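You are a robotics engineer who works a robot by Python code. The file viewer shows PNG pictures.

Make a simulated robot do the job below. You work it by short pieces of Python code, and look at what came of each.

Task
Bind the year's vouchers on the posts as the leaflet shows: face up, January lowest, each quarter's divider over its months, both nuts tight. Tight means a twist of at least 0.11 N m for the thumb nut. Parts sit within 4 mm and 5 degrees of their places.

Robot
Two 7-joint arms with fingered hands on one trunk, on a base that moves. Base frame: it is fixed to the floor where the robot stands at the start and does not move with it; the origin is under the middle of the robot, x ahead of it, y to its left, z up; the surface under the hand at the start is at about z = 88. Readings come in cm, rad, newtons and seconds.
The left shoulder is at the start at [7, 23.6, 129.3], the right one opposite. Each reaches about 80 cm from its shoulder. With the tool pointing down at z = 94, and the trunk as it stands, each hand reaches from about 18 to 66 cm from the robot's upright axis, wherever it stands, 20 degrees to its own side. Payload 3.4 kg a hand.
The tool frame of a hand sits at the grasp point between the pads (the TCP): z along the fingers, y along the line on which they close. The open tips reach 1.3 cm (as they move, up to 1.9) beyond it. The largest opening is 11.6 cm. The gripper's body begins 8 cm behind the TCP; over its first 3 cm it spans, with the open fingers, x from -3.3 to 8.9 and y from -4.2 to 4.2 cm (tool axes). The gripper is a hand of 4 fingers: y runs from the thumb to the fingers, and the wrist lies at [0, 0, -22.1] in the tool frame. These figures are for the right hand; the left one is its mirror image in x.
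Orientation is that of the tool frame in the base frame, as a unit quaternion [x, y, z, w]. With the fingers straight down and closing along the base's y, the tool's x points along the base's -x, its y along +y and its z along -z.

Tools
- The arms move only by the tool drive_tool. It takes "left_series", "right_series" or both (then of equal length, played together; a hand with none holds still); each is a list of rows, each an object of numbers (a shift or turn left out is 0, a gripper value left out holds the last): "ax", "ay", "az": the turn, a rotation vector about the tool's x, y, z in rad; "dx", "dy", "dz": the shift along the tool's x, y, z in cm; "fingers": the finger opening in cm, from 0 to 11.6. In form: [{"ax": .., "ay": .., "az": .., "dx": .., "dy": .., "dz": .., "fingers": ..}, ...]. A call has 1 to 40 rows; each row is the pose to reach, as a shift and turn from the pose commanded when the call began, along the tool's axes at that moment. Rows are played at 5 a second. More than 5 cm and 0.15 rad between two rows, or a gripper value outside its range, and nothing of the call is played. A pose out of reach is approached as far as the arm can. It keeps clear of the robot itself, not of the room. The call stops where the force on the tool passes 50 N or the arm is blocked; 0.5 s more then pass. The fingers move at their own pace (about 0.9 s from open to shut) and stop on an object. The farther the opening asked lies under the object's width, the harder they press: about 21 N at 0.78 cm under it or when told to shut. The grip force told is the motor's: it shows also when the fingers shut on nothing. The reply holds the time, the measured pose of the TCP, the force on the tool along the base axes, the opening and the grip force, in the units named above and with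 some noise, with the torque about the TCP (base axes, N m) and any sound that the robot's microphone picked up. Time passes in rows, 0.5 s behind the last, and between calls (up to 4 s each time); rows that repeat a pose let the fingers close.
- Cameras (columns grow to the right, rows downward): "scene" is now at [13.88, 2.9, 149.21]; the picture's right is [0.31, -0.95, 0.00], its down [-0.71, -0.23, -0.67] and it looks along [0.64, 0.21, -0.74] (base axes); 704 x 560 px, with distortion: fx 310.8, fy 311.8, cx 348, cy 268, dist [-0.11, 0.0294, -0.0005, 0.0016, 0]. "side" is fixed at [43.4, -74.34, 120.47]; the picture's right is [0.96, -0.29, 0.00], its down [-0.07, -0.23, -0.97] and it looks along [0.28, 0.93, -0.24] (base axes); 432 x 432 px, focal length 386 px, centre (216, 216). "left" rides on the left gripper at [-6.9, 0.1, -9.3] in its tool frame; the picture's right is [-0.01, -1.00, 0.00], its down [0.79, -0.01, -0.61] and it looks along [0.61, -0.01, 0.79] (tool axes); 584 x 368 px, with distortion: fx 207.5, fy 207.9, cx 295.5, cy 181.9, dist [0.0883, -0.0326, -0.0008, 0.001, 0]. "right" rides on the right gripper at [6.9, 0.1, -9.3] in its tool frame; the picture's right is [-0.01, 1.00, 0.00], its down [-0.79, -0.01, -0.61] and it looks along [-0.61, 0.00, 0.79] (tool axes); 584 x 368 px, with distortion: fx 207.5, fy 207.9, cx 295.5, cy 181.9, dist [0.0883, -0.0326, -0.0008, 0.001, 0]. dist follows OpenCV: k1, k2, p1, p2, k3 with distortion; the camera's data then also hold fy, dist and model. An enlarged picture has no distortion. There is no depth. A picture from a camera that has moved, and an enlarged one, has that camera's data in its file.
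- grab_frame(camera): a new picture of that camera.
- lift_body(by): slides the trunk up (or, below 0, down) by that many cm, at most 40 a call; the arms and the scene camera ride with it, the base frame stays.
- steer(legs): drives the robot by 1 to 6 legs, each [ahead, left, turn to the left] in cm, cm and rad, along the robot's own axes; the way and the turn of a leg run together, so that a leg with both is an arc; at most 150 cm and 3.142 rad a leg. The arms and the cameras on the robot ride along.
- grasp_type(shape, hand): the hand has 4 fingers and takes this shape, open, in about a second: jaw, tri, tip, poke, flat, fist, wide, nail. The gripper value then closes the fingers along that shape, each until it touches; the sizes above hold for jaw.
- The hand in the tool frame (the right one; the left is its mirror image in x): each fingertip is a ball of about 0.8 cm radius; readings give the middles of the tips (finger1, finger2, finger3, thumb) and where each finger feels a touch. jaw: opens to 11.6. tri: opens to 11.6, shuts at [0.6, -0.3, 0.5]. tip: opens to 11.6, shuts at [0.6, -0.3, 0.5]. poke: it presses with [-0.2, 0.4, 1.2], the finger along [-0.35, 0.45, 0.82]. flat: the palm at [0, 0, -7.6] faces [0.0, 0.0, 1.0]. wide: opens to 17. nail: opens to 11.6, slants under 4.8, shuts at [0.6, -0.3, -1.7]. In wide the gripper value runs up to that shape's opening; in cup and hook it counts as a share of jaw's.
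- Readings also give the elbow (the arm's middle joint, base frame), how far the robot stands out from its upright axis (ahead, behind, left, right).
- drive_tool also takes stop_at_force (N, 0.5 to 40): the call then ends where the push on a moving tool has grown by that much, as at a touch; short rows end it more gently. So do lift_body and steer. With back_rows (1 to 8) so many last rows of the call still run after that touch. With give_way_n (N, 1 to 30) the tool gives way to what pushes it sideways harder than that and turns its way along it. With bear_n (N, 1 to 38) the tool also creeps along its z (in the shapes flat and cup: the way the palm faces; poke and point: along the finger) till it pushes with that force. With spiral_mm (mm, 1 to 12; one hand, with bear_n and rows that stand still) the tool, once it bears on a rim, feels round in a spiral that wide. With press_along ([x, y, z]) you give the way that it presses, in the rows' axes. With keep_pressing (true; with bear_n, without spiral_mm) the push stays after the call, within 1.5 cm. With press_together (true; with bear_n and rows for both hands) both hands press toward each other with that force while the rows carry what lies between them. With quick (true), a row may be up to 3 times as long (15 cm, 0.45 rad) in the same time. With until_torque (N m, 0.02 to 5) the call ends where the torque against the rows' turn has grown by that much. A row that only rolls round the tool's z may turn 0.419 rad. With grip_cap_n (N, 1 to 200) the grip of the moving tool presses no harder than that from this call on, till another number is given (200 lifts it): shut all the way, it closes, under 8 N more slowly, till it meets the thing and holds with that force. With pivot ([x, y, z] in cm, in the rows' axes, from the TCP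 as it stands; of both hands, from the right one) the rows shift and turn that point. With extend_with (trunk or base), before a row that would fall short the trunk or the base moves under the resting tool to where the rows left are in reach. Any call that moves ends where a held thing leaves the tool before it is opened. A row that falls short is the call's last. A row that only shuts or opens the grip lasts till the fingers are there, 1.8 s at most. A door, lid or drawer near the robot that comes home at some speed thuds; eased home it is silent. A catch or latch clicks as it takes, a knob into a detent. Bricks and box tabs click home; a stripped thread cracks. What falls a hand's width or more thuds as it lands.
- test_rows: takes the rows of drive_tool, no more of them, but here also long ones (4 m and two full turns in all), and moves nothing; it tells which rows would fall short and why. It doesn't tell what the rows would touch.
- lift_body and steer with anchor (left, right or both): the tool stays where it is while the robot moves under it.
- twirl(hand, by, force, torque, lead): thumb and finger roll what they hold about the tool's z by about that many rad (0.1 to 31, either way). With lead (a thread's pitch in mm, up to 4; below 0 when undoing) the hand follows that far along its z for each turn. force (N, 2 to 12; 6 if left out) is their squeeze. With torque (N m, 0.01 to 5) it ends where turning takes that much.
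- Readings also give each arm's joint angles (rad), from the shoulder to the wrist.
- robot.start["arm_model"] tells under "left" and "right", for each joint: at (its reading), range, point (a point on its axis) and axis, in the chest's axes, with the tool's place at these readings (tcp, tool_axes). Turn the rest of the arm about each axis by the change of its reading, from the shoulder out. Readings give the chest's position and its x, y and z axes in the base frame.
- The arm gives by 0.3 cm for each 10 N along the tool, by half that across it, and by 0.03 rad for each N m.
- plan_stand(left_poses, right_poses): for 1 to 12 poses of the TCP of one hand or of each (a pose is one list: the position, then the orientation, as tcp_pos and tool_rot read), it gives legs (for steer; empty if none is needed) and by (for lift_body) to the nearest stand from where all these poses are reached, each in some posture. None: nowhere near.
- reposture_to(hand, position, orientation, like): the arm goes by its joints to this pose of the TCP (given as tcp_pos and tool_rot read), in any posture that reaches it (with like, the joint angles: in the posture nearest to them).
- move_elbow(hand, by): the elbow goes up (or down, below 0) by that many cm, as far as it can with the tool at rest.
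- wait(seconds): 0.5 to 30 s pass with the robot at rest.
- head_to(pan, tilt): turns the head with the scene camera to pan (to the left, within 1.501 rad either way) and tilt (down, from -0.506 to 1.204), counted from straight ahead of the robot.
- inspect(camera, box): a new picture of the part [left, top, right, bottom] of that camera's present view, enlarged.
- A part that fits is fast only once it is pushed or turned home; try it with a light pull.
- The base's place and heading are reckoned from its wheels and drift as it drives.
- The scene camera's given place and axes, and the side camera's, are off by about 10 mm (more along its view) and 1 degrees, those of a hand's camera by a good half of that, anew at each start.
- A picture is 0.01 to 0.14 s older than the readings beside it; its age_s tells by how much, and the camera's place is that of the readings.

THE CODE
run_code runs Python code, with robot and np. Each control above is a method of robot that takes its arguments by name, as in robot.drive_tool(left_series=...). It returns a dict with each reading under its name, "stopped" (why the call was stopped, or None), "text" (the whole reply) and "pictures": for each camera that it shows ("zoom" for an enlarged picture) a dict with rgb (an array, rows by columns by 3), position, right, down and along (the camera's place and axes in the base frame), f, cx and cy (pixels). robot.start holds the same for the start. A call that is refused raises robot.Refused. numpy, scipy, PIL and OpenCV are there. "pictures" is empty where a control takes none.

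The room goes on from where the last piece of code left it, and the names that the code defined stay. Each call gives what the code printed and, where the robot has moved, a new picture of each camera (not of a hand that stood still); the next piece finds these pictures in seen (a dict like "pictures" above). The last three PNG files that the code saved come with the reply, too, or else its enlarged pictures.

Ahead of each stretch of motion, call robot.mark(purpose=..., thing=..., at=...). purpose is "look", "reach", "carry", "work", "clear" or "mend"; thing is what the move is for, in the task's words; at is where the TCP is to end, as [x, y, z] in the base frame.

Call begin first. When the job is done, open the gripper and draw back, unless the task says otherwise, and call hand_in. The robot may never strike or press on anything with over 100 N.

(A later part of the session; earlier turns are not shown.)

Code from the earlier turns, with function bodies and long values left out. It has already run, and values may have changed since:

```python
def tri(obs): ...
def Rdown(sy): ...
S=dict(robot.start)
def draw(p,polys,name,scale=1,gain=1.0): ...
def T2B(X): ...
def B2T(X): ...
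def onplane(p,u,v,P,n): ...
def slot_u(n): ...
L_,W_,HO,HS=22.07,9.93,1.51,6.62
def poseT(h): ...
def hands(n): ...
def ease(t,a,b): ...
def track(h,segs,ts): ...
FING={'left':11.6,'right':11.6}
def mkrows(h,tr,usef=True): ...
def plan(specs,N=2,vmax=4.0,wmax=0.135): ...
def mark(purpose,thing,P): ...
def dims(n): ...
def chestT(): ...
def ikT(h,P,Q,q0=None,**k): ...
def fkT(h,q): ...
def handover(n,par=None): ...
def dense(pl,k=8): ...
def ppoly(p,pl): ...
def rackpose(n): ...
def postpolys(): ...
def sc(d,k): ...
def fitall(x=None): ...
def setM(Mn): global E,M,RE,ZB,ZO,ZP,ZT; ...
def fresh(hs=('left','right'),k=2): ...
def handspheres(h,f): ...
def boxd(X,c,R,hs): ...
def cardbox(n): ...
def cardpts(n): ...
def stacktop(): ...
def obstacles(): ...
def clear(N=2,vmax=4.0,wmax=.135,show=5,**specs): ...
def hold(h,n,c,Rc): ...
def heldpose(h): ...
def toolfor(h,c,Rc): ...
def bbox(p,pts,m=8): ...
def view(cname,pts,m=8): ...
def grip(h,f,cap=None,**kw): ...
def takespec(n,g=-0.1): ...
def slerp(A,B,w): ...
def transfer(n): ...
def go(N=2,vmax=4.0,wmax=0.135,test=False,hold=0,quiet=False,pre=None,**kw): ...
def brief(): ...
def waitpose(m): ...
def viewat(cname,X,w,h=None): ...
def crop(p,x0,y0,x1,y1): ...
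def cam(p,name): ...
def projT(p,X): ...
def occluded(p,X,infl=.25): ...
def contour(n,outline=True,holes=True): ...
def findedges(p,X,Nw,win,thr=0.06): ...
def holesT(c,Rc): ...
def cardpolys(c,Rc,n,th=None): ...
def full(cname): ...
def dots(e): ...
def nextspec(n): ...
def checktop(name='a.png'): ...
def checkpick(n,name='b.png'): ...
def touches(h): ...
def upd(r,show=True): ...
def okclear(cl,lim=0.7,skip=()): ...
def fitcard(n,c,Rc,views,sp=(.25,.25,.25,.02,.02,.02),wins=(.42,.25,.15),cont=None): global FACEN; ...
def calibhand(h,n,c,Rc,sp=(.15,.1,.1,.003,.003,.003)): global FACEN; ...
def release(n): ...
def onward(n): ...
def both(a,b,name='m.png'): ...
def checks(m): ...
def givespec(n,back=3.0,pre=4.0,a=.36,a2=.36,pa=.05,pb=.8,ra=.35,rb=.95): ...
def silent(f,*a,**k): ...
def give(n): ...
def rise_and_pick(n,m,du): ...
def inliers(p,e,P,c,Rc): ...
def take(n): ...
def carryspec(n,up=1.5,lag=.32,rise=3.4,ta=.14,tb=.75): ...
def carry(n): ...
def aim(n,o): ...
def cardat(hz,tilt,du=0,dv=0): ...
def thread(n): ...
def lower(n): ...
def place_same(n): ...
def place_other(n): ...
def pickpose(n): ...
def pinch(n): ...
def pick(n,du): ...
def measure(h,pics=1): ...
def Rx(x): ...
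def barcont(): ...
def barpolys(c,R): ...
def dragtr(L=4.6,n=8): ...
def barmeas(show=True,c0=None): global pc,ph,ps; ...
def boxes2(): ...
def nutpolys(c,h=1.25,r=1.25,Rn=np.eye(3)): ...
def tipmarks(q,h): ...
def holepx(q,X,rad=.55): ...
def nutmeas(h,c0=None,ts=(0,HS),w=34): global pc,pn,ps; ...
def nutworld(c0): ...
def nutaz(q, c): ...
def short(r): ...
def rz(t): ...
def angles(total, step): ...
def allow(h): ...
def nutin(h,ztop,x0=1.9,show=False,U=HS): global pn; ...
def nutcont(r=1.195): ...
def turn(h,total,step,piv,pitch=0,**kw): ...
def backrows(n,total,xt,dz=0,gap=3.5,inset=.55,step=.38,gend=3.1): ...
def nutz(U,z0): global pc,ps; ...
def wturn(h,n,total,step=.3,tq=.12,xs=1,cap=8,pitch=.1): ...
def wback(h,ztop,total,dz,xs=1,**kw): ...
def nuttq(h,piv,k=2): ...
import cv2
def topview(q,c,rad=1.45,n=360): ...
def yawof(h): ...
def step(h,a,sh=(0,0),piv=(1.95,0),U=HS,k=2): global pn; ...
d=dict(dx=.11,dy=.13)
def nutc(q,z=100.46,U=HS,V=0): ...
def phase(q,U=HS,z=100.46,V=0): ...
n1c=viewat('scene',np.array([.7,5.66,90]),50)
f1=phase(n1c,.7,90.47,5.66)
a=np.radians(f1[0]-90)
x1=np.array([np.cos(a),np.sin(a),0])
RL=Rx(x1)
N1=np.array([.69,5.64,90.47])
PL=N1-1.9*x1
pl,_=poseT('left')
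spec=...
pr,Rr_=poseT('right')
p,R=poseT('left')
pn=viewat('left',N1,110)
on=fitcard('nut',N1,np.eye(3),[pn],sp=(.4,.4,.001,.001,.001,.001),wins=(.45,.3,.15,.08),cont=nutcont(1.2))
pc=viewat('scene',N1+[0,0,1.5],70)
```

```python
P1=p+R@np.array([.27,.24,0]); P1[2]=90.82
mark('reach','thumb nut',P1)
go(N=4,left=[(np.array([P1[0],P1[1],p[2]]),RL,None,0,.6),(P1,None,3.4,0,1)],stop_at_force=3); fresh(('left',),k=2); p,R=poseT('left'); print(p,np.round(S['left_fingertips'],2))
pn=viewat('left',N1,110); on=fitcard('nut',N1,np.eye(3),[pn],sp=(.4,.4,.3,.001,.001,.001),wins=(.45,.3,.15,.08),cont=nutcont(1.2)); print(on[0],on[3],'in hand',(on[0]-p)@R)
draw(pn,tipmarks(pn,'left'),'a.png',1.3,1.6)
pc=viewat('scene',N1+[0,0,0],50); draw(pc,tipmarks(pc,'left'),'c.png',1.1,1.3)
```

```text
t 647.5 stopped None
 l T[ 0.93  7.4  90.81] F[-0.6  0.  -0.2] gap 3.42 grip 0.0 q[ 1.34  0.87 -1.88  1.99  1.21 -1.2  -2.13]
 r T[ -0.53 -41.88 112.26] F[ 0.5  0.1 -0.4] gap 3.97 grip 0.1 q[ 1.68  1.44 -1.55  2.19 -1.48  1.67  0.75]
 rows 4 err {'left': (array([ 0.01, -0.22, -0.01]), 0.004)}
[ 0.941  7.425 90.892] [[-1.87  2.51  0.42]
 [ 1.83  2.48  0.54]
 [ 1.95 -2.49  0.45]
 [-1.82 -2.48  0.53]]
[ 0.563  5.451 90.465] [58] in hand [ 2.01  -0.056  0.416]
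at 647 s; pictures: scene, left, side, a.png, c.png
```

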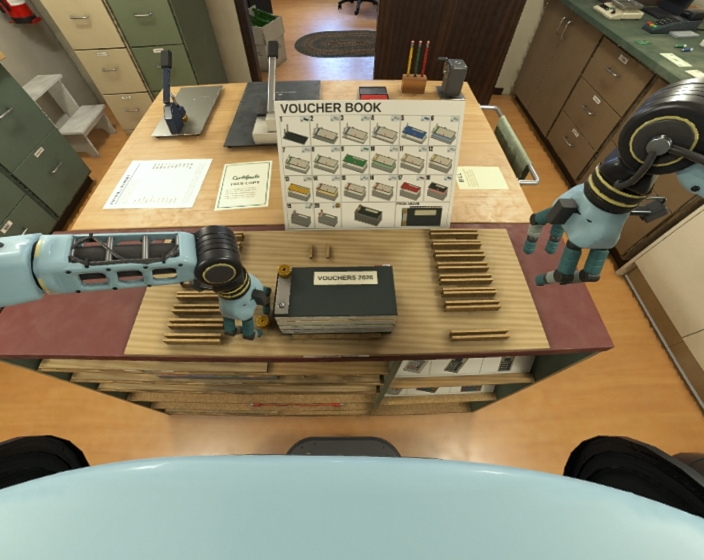

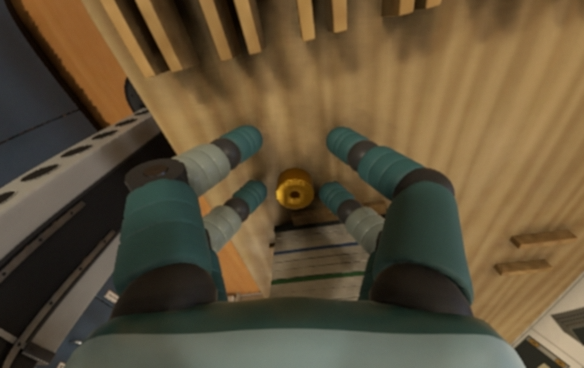

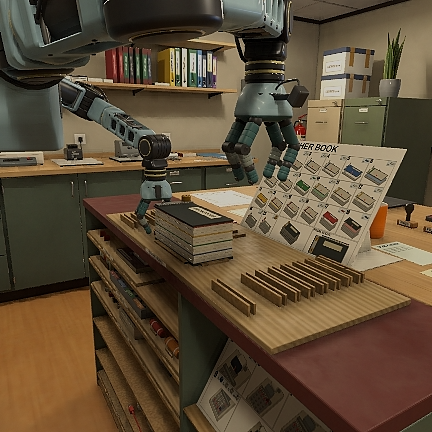

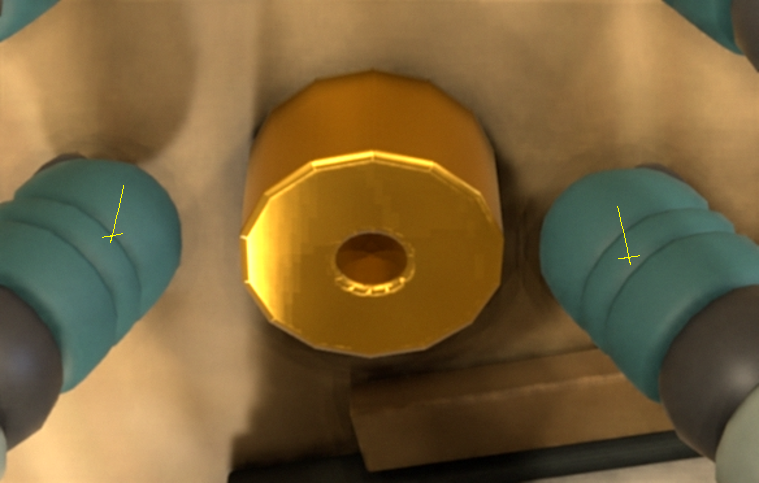

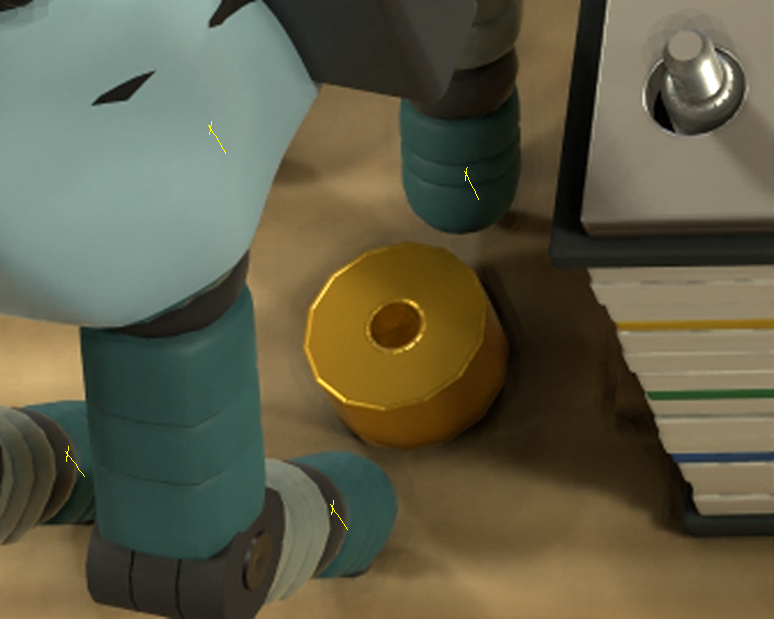

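```python
P1=p+R@np.array([-.04,-.1,.1])
rows=mkrows('left',[(P1,R,2.9)]+[(P1,R,0)]*6)
r=upd(robot.drive_tool(left_series=rows,grip_cap_n=8),False); FING['left']=0; brief(); print(np.round(S['left_fingertips'],2))
assert touches('left')>=2 and S['left_finger_force']>6
fresh(('left',),k=1); p,R=poseT('left')
mark('carry','thumb nut',p+[0,0,3.2])
r=upd(robot.drive_tool(left_series=mkrows('left',[(p+[0,0,z],R,0) for z in (.4,1.2,2.0,2.8,3.2)],False)),False); brief()
fresh(('left',),k=2); p,R=poseT('left'); c0=p+R@np.array([1.9,0,.2])
pn=viewat('left',c0,110); on=fitcard('nut',c0,np.eye(3),[pn],sp=(.3,.3,.15,.001,.001,.001),wins=(.3,.15,.08),cont=nutcont(1.2)); print(on[0],on[3],'in hand',(on[0]-p)@R)
draw(pn,[(ppoly(pn,pl),'red') for pl in nutpolys(on[0],1.3)],'a.png',1.3,1.5)
ps=viewat('side',np.array([0,0,99.5]),34); pc=viewat('scene',np.array([0,0,99.5]),45)
for q,n,s in ((ps,'b.png',2),(pc,'c.png',1.2)): draw(q,[(ppoly(q,pl),'cyan') for pl in postpolys()[:2]],n,s,1.3)
```

```text
t 650.5 stopped None
 l T[ 1.    7.54 90.72] F[-0.5 -0.6 -0.7] gap 0.41 grip 7.7 q[ 1.34  0.87 -1.88  1.99  1.21 -1.2  -2.13]
 r T[ -0.52 -41.88 112.26] F[ 0.2 -0.1 -0.2] gap 3.97 grip 0.0 q[ 1.68  1.44 -1.55  2.19 -1.48  1.67  0.75]
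 left_mean force: [-0.21, 0.09, -0.44] | left_touch: [-, [1.92, 1.19, 0.43], [1.8, -1.16, 0.48], -] | right_mean force: [0.14, 0.13, -0.07]
[[-1.89  0.65  0.51]
 [ 1.89  1.8   0.43]
 [ 1.91 -1.81  0.46]
 [-1.85 -0.47  0.49]]
t 652.0 stopped None
 l T[ 1.    7.35 93.84] F[-0.2 -0.3 -0.1] gap 0.41 grip 8.0 q[ 1.39  0.9  -1.84  2.05  1.26 -1.26 -2.13]
 r T[ -0.52 -41.88 112.26] F[ 0.6  0.1 -0.8] gap 3.97 grip 0.2 q[ 1.68  1.44 -1.55  2.19 -1.48  1.67  0.75]
 left_touch: [-, [1.89, 1.19, 0.44], [1.81, -1.21, 0.34], -]
[ 0.557  5.431 93.727] [18] in hand [1.957 0.04  0.186]
at 652 s; pictures: scene, left, side, a.png, b.png, c.png
```

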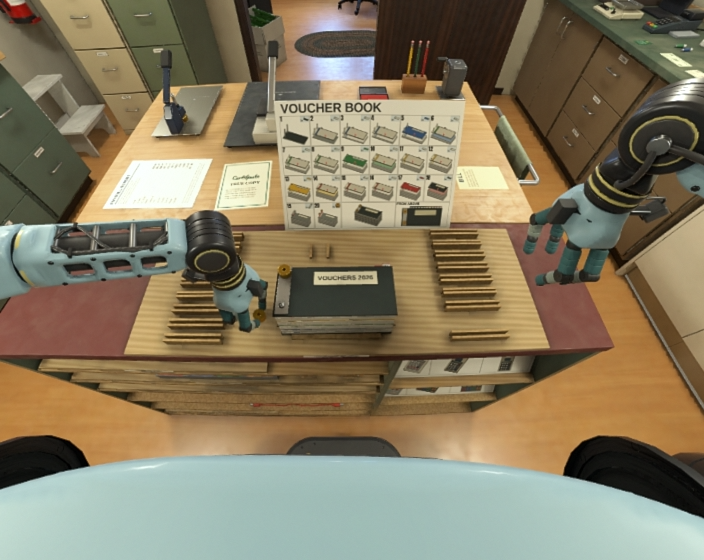

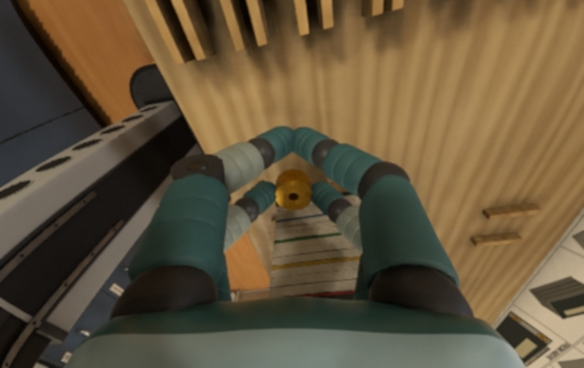

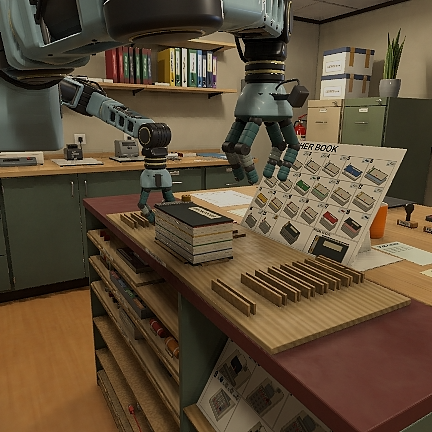

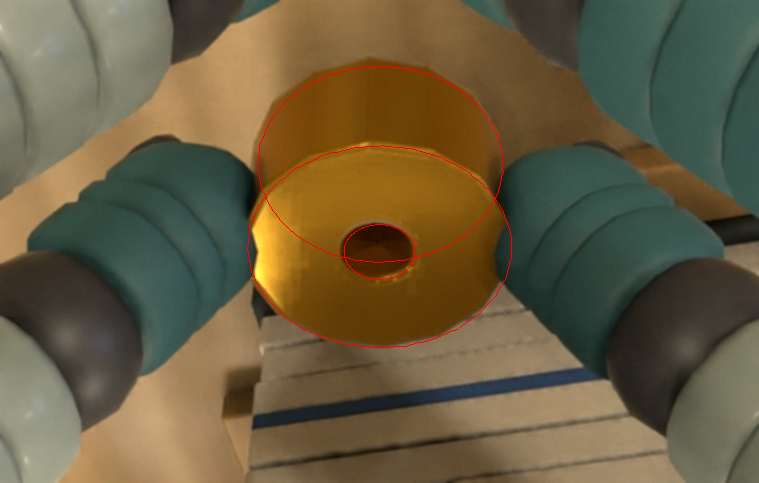

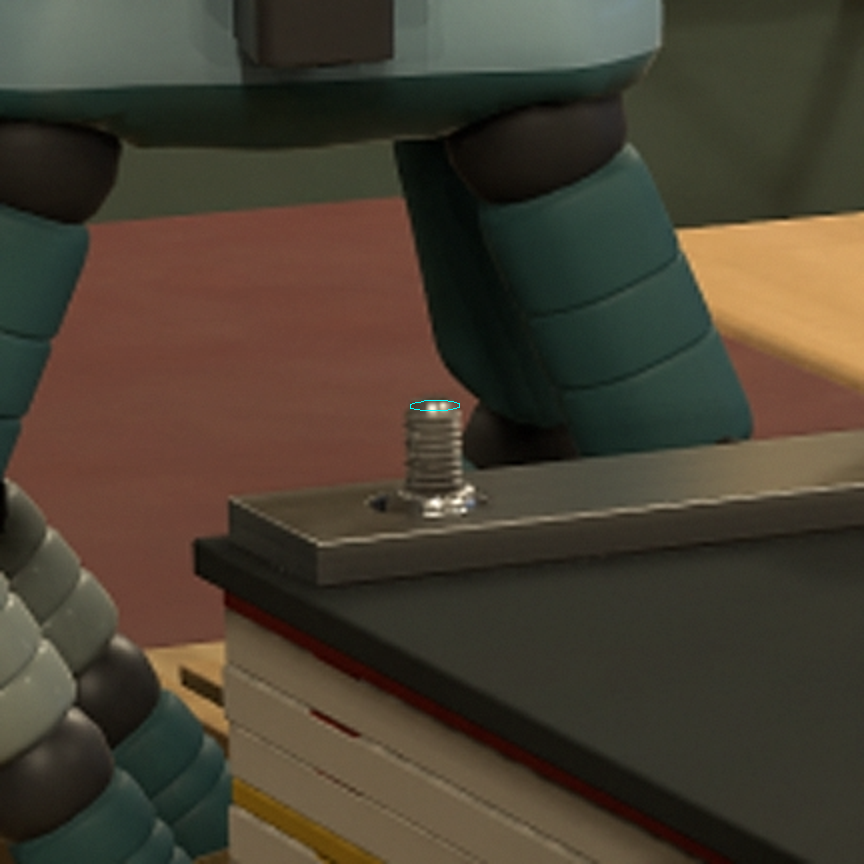

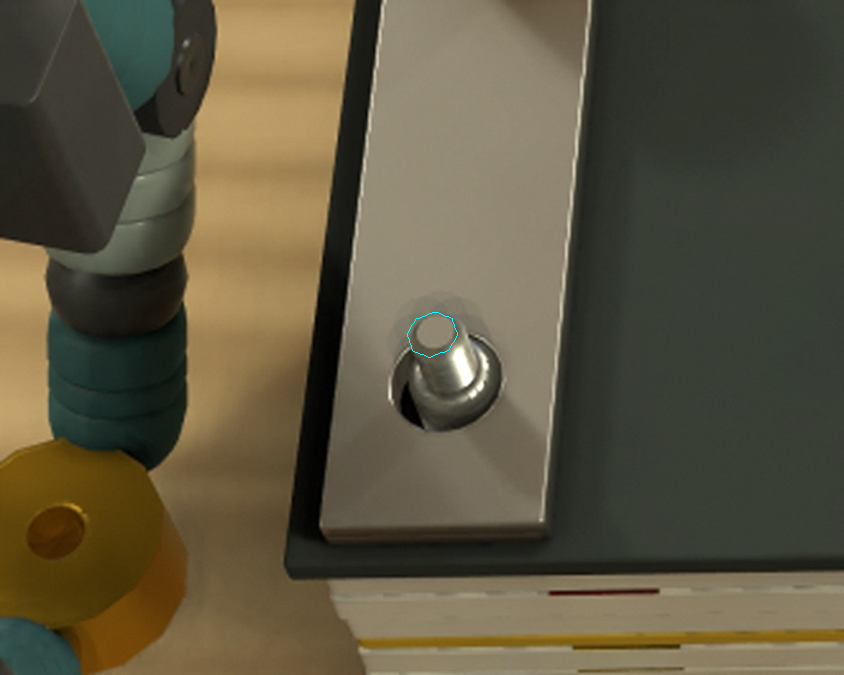

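```python
NH=np.array([1.93,.04,.2]); U1=np.array([-.02,-.04]); PS=np.array([*U1,101.85])-RL@NH
spec=dict(left=[(np.array([p[0],p[1],102.9]),None,None,0,.62),(np.array([PS[0],PS[1],102.9]),RL,None,.42,.92),(PS,None,None,.75,1)])
assert go(N=12,test=True,**spec); clear(N=12,**spec)
mark('carry','thumb nut',PS)
go(N=12,**spec)
on=nutmeas('left'); X=nutworld(on[0])
```

```text
12 rows; clearances [('l-post0', (0.9, 12)), ('l-stack', (1.9, 1)), ('l-post6', (3.4, 2)), ('l-board', (3.8, 1)), ('l-leaflet', (21.4, 1))]
t 654.8 stopped None
 l T[  0.4    1.82 102.09] F[-0.3  0.1 -0.4] gap 0.41 grip 7.8 q[ 1.53  0.78 -1.73  2.12  1.45 -1.42 -1.98]
 r T[ -0.46 -41.9  112.26] F[0.5 0.3 0.4] gap 3.97 grip 0.0 q[ 1.69  1.44 -1.54  2.19 -1.48  1.67  0.75]
 left_touch: [-, [1.84, 1.21, 0.4], [1.79, -1.2, 0.41], -]
 rows 12 err {'left': (array([-0.03, -0.02,  0.04]), 0.009)}
hand cam [ -0.101   0.034 101.923] [18] in hand [1.951 0.081 0.181]
world [  0.067   0.111 101.93 ] [1, 8] 0.01
at 655 s; pictures: scene, left, side, a.png, b.png, c.png
```

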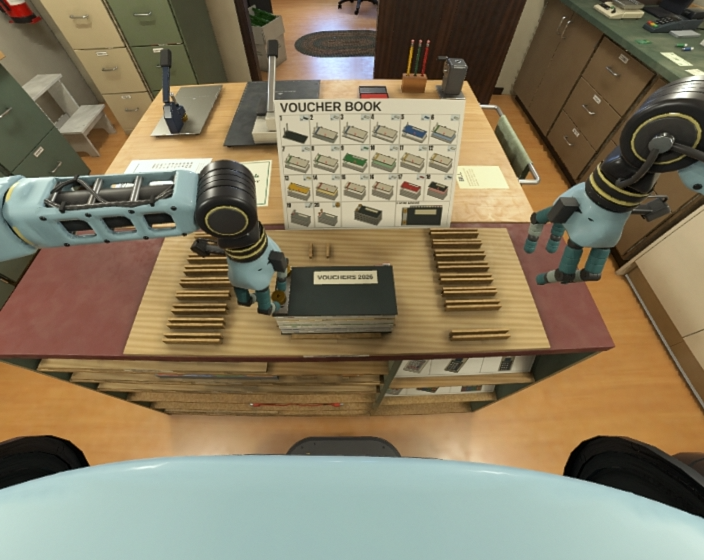

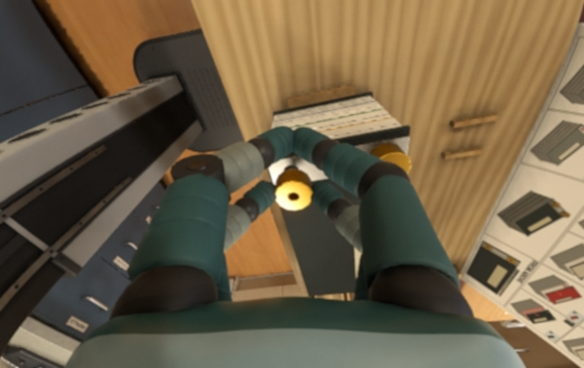

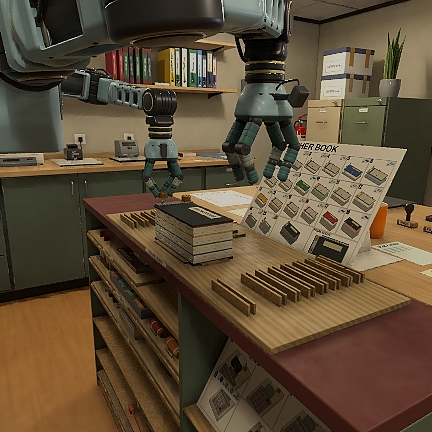

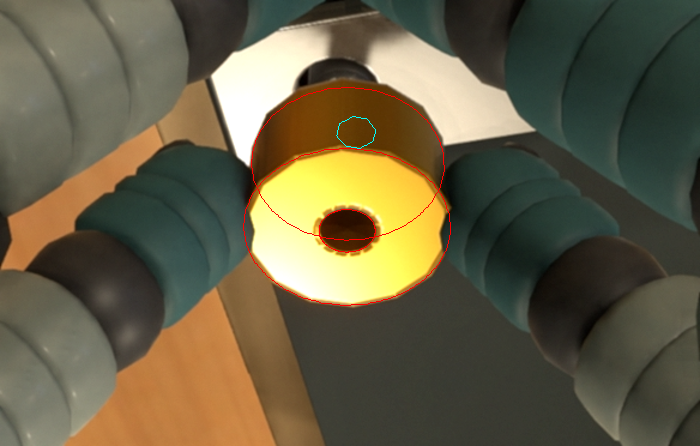

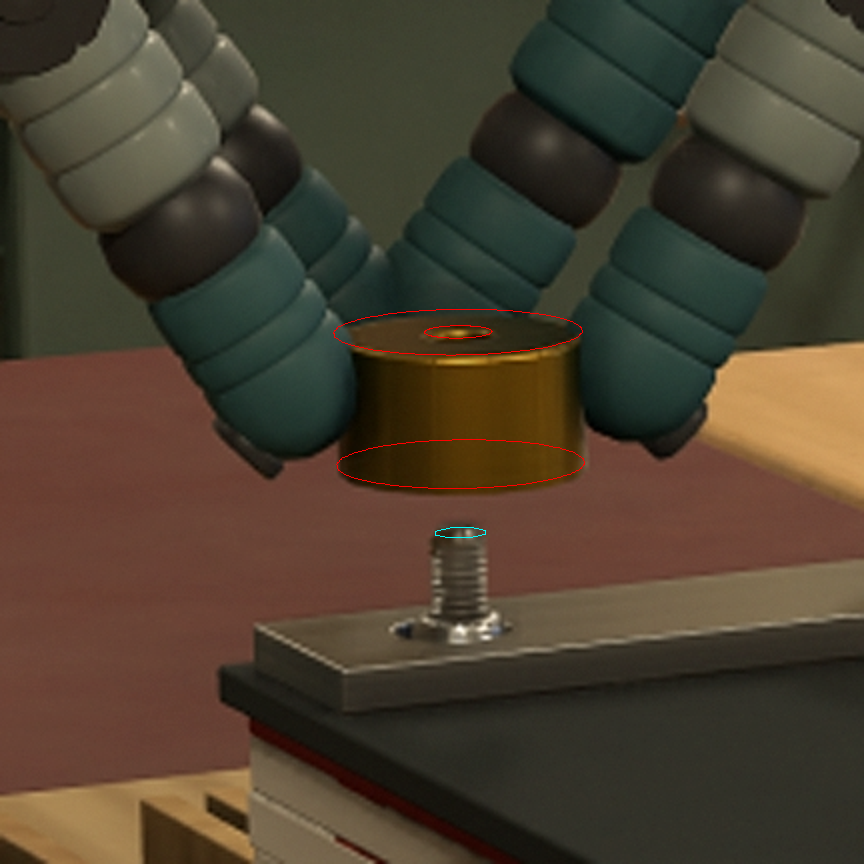

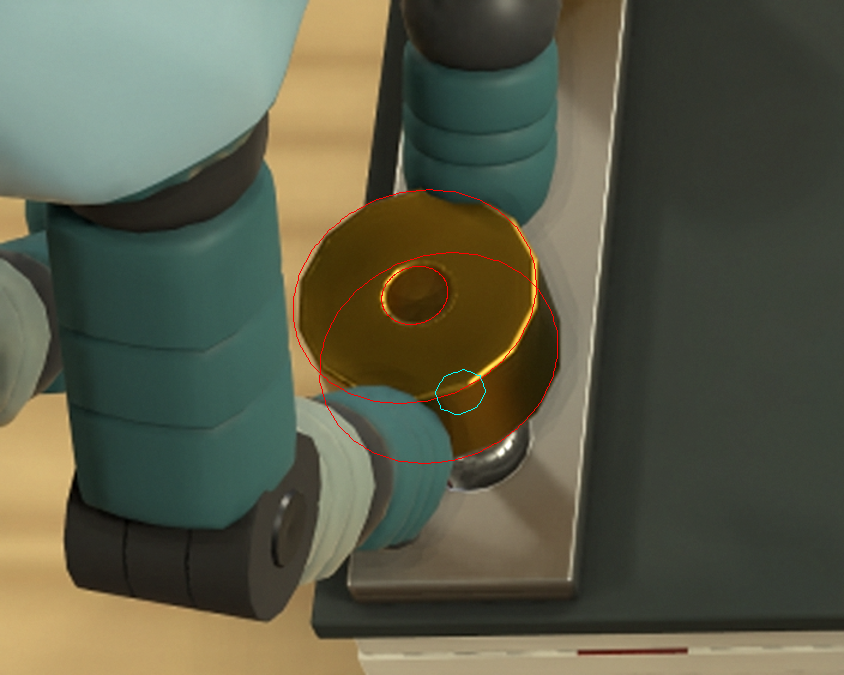

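```python
X,e=tri([(ps,459/2-.25,335/2-.25),(pc,419/1.2,293/1.2)]); X=B2T(X); print(X,e)
p,R=poseT('left'); d=np.array([*U1,101.42])-X
mark('carry','thumb nut',p+d)
go(N=3,left=[(p+[d[0],d[1],0],None,None,0,.67),(p+d,None,None,0,1)],stop_at_force=2)
on=nutmeas('left'); X=nutworld(np.array([*U1,101.42]))
```

```text
[  0.084   0.082 101.907] [0.02, 0.02]
t 655.6 stopped None
 l T[  0.34   1.74 101.61] F[-0.1 -0.5 -0.3] gap 0.41 grip 8.0 q[ 1.52  0.78 -1.73  2.12  1.44 -1.42 -1.98]
 r T[ -0.46 -41.9  112.26] F[ 0.7 -0.4  0.5] gap 3.97 grip 0.0 q[ 1.69  1.44 -1.54  2.19 -1.48  1.67  0.75]
 left_touch: [-, [1.94, 1.17, 0.43], [1.79, -1.23, 0.34], -]
 rows 3 err {'left': (array([ 0.06, -0.07, -0.  ]), 0.002)}
hand cam [ -0.1    -0.055 101.428] [18] in hand [1.952 0.08  0.182]
world [  0.043   0.09  101.398] [1, 7] 0.004
at 656 s; pictures: scene, left, side, a.png, b.png, c.png
```

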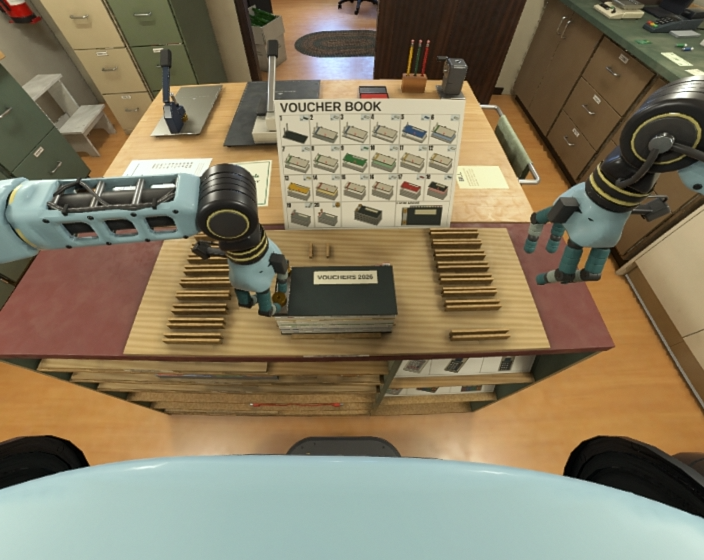

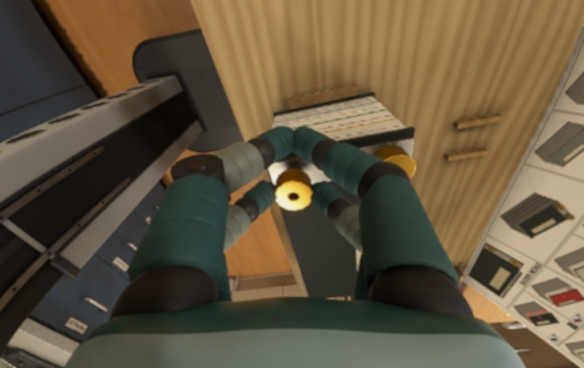

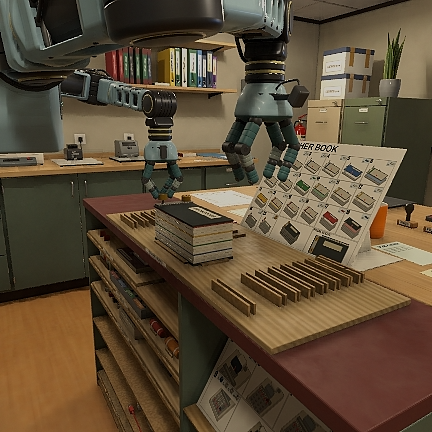

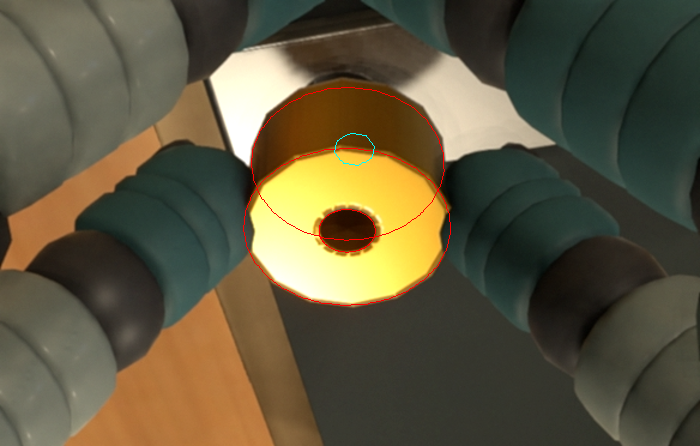

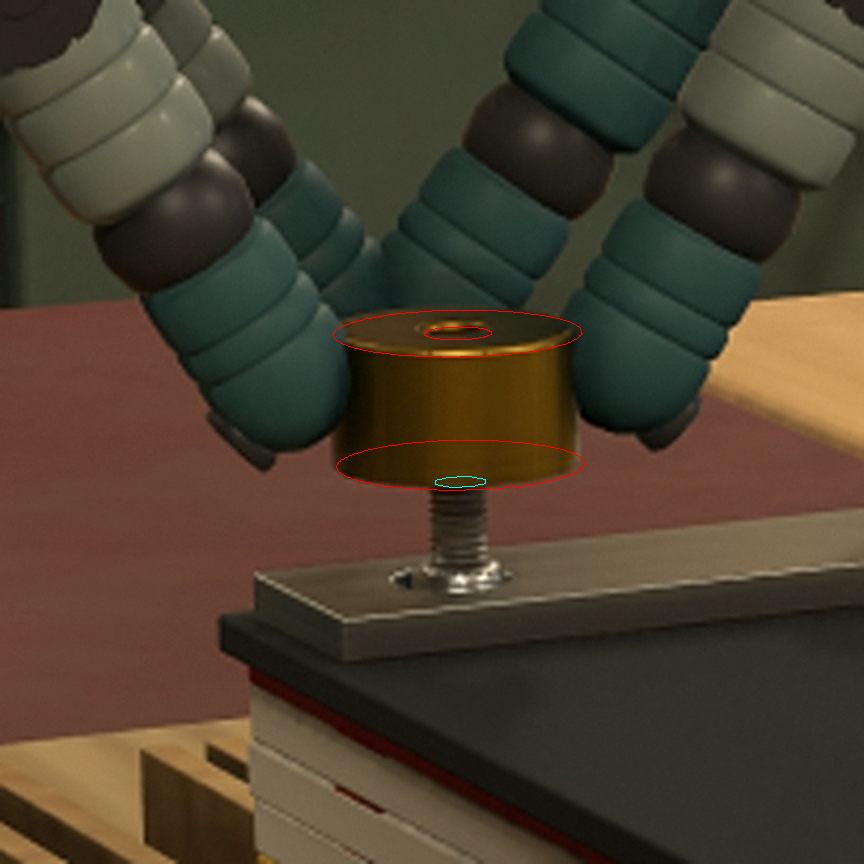

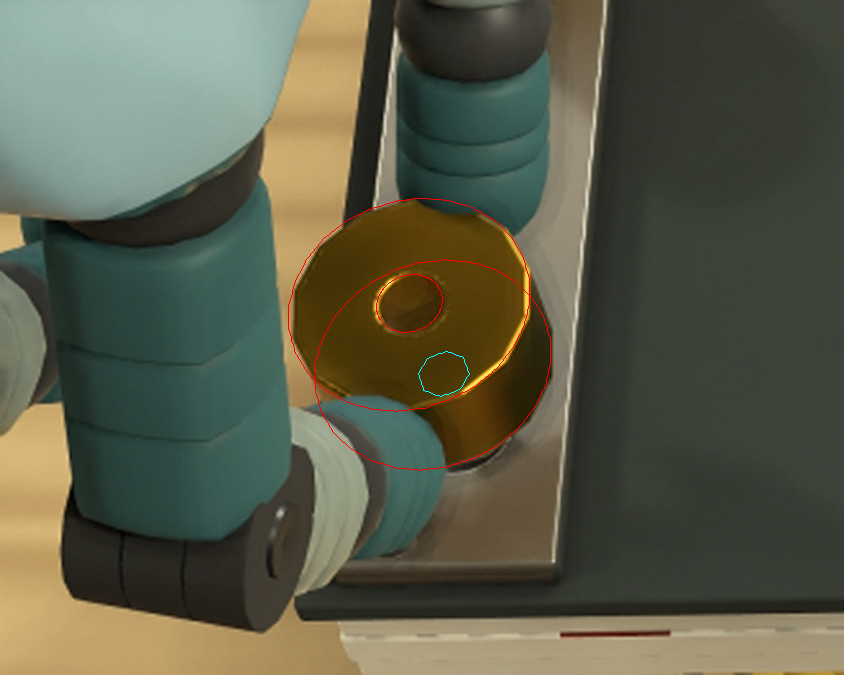

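```python
X,e=tri([(ps,452.5/2-.25,329/2-.25),(pc,411/1.2,302/1.2)]); X=B2T(X); print(X,e)
p,R=poseT('left'); d=np.r_[U1-X[:2],0]; P1=p+d*1.1
mark('carry','thumb nut',P1+[0,0,-.6])
rows=mkrows('left',[(P1,R,0)]*11,False)
r=upd(robot.drive_tool(left_series=rows,bear_n=2),False); brief()
on=nutmeas('left'); X=nutworld(np.array([*U1,100.87]))
```

```text
[  0.001   0.062 101.459] [0.03, 0.03]
t 658.1 stopped None
 l T[  0.26   1.77 100.89] F[-1.  -0.1  4. ] gap 0.41 grip 8.0 q[ 1.51  0.77 -1.74  2.11  1.42 -1.4  -1.98]
 r T[ -0.49 -41.89 112.27] F[0.2 0.3 0.1] gap 3.97 grip 0.0 q[ 1.69  1.43 -1.54  2.19 -1.48  1.67  0.75]
 left_mean force: [-0.63, 0.3, 0.05] | left_touch: [-, [1.91, 1.29, 0.4], [1.83, -1.17, 0.43], -] | right_mean force: [0.01, 0.26, -0.11]
hand cam [ -0.249  -0.171 100.75 ] [18] in hand [2.003 0.099 0.174]
world [  0.008  -0.03  100.876] [1, 11] 0.01
at 658 s; pictures: scene, left, side, a.png, b.png, c.png
```

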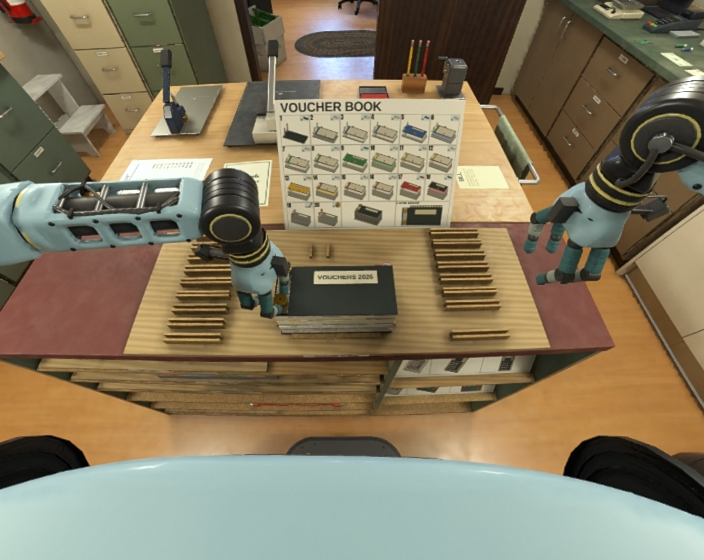

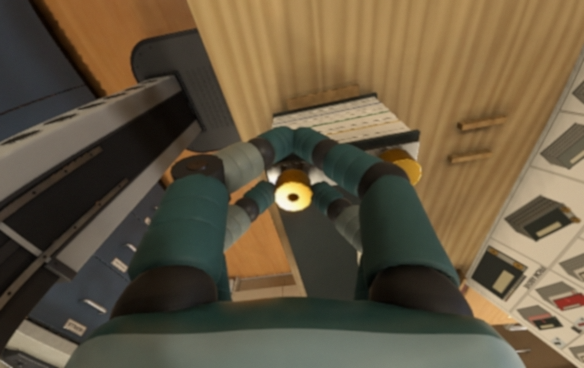

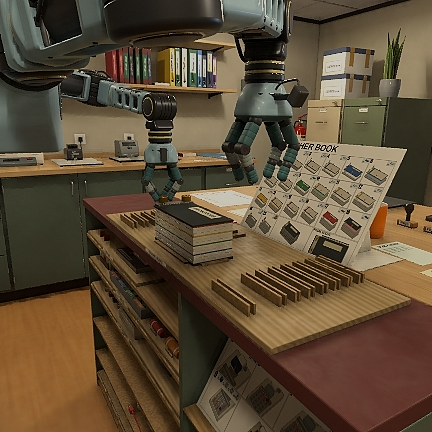

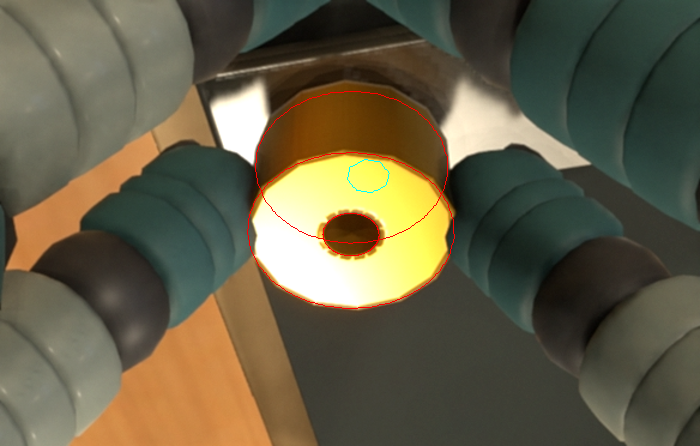

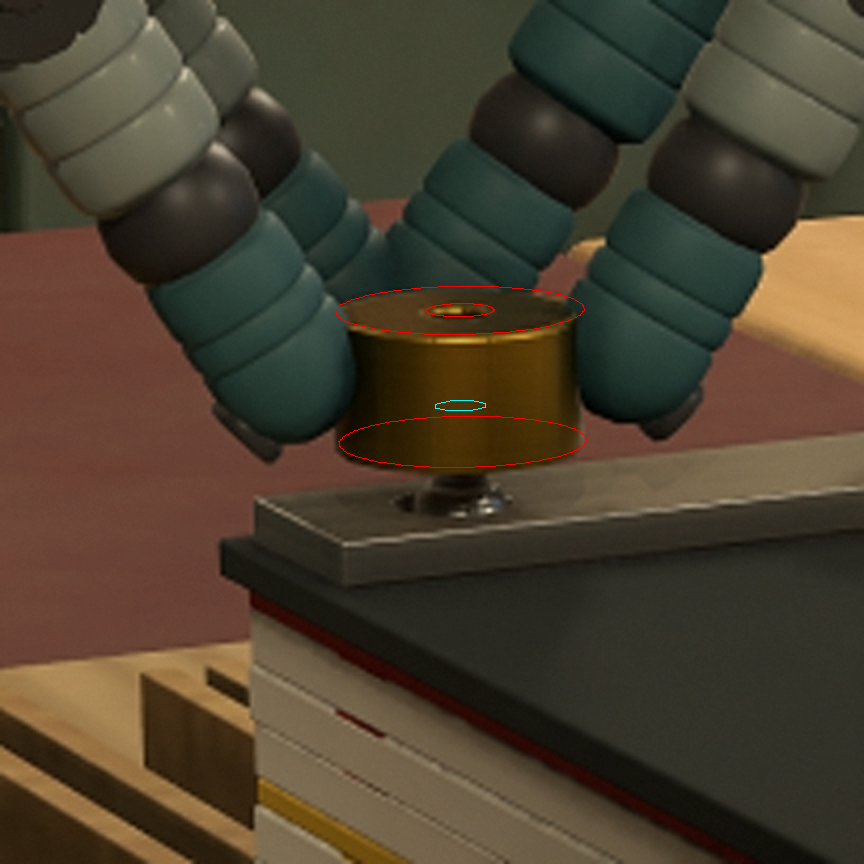

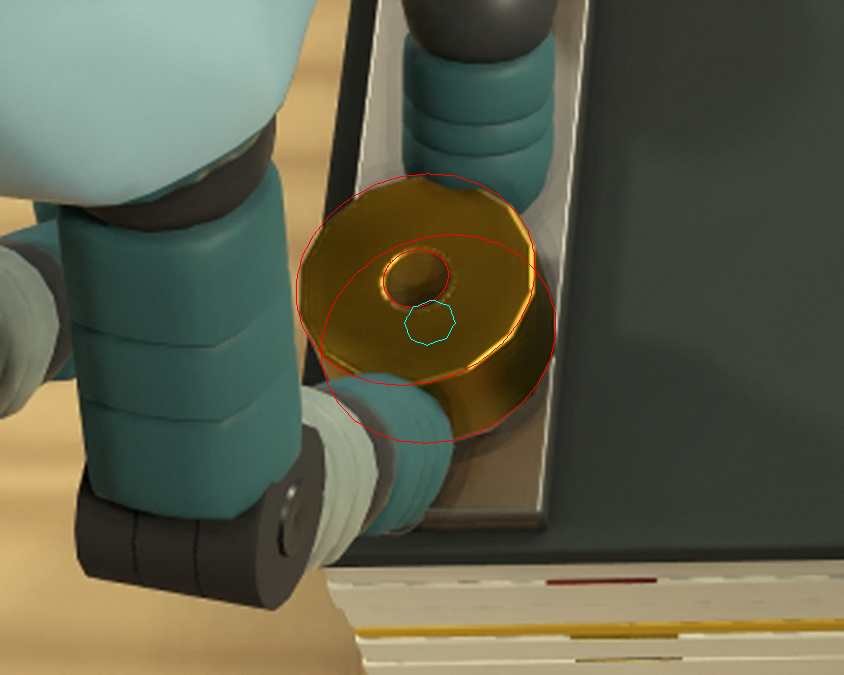

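```python
def nutin(h,zt,x0=1.9,show=False):
    global pn
    fresh((h,),k=3); p,R=poseT(h); c0=p+R@np.array([x0,0,zt]); pn=viewat(h,c0,130)
    o=fitcard('nut',c0,np.eye(3),[pn],sp=(.4,.4,.001,.001,.001,.001),wins=(.45,.3,.15,.08),cont=nutcont(1.2)); n=(o[0]-p)@R
    if show: draw(pn,[(ppoly(pn,pl),'red') for pl in nutpolys(o[0])[:2]]+tipmarks(pn,h),'a.png',1.2,1.4)
    return n,o[0],p
print(allow('left'))
rows=backrows((1.95,.05),-4.8,-1.92,dz=-.06,gap=3.6,step=.34)
print(robot.test_rows(left_series=rows)['text'][:120])
mark('work','thumb nut',np.array([1.9,0,100.95]))
r=upd(robot.drive_tool(left_series=rows,quick=True),False); FING['left']=3.1; brief(); print(allow('left'),yawof('left'))
n,c_,p=nutin('left',.08,-1.9,True); print(n,c_,p)
print(nutz(0,100.86))
```

```text
[1.047, -5.061]
every row is in reach
left fingertips at the last pose, as now bent (base frame): [[57.8, 23.3, 100.3], [53.8, 24.1, 100
t 662.8 stopped None
 l T[ -1.99  -0.13 100.96] F[ 0.1 -0.  -0.2] gap 3.07 grip 0.1 q[ 1.23  0.74 -1.48  2.17  1.28 -1.59  2.88]
 r T[ -0.46 -41.93 112.25] F[-0.2 -0.1  0.5] gap 3.97 grip 0.1 q[ 1.68  1.44 -1.54  2.19 -1.48  1.67  0.75]
[5.934, -0.175] 173.0
[-1.863  0.283  0.079] [ -0.04    0.035 100.907] [ -1.923  -0.021 100.982]
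(np.float64(100.85129698538003), [13, 1])
at 663 s; pictures: scene, left, side, a.png, b.png
```

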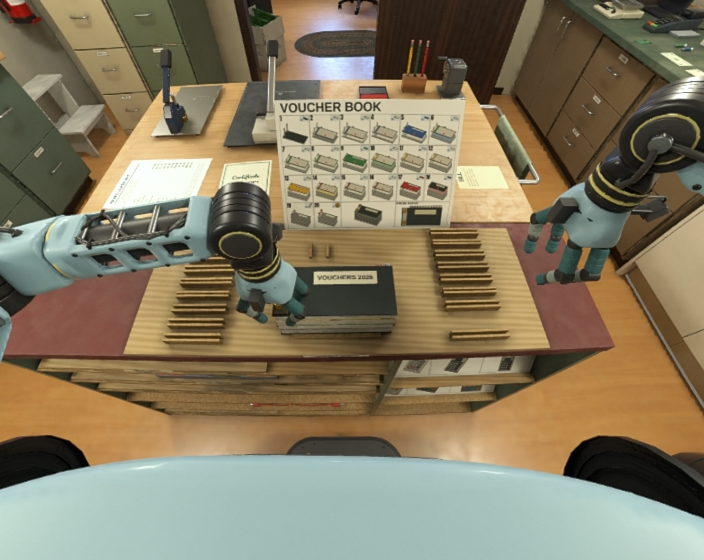

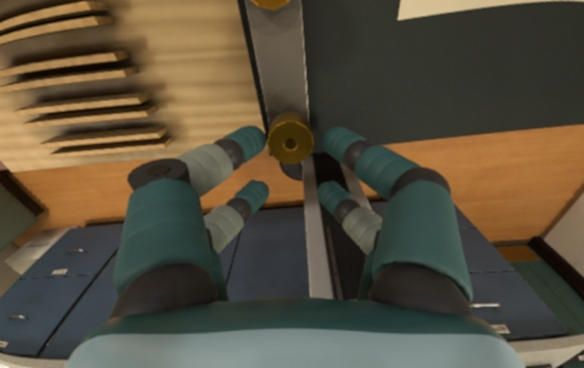

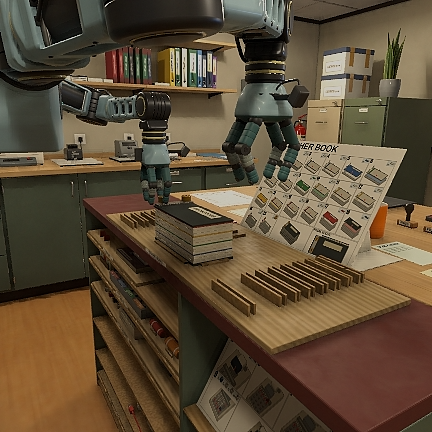

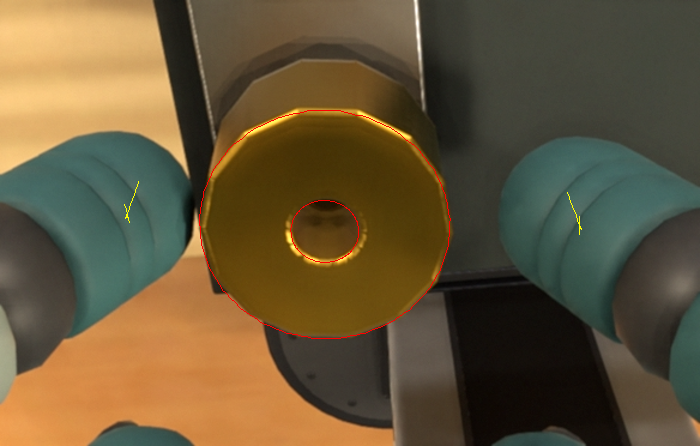

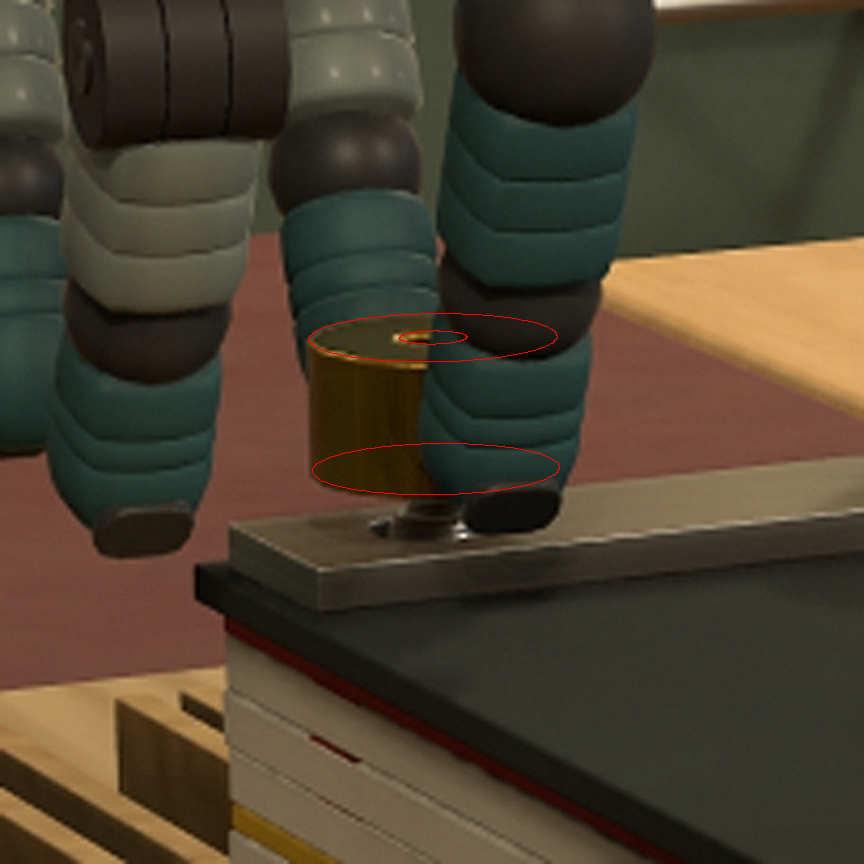

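```python
d=dict(dx=.03,dy=.22,dz=-.08)
r=upd(robot.drive_tool(left_series=[dict(d,fingers=2.8)]+[dict(d,fingers=0)]*5,grip_cap_n=8),False); FING['left']=0; brief()
assert touches('left')>=2
r=turn('left',5.5,.149,[-1.9,.05,0],bear_n=1.5,until_torque=.2)
brief(); print(allow('left'),S['left_wrist_torque'],np.round(S['left_fingertips'],2))
n,c_,p=nutin('left',.08,-1.9,True); print(n,c_,p)
print(nutz(0,100.78))
```

```text
t 664.8 stopped None
 l T[ -1.91   0.17 101.03] F[ 0.1 -1.  -0.6] gap 1.13 grip 3.3 q[ 1.23  0.74 -1.48  2.17  1.29 -1.59  2.87]
 r T[ -0.48 -41.93 112.26] F[-0.6  0.1  0.1] gap 3.97 grip 0.0 q[ 1.68  1.44 -1.54  2.19 -1.48  1.67  0.75]
 left_mean force: [-0.01, -0.37, -0.02] | left_touch: [[-1.73, 1.27, 0.45], -, -, [-2.03, -1.21, 0.53]] | right_mean force: [0.27, 0.12, 0.13]
t 673.1 stopped None
 l T[ -1.54  -1.11 100.75] F[-1.1 -1.6  0.4] gap 1.31 grip 3.5 q[ 1.42  0.69 -1.66  2.13  1.36 -1.47 -2.58]
 r T[ -0.44 -41.91 112.32] F[ 0.   0.  -0.1] gap 3.97 grip 0.1 q[ 1.68  1.44 -1.54  2.18 -1.48  1.67  0.75]
 left_touch: [[-1.91, 1.19, 0.37], -, -, [-1.84, -1.31, 0.49]]
[0.349, -5.76] [0.02, -0.04, 0.02] [[-1.91  1.75  0.34]
 [ 1.84  0.55  0.46]
 [ 1.93 -0.65  0.44]
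 [-1.83 -1.89  0.34]]
[-1.828  0.008  0.08 ] [ -0.222  -0.059 100.741] [ -1.658  -1.189 100.821]
(np.float64(100.80377640844908), [0, 9])
at 673 s; pictures: scene, left, side, a.png, b.png
```

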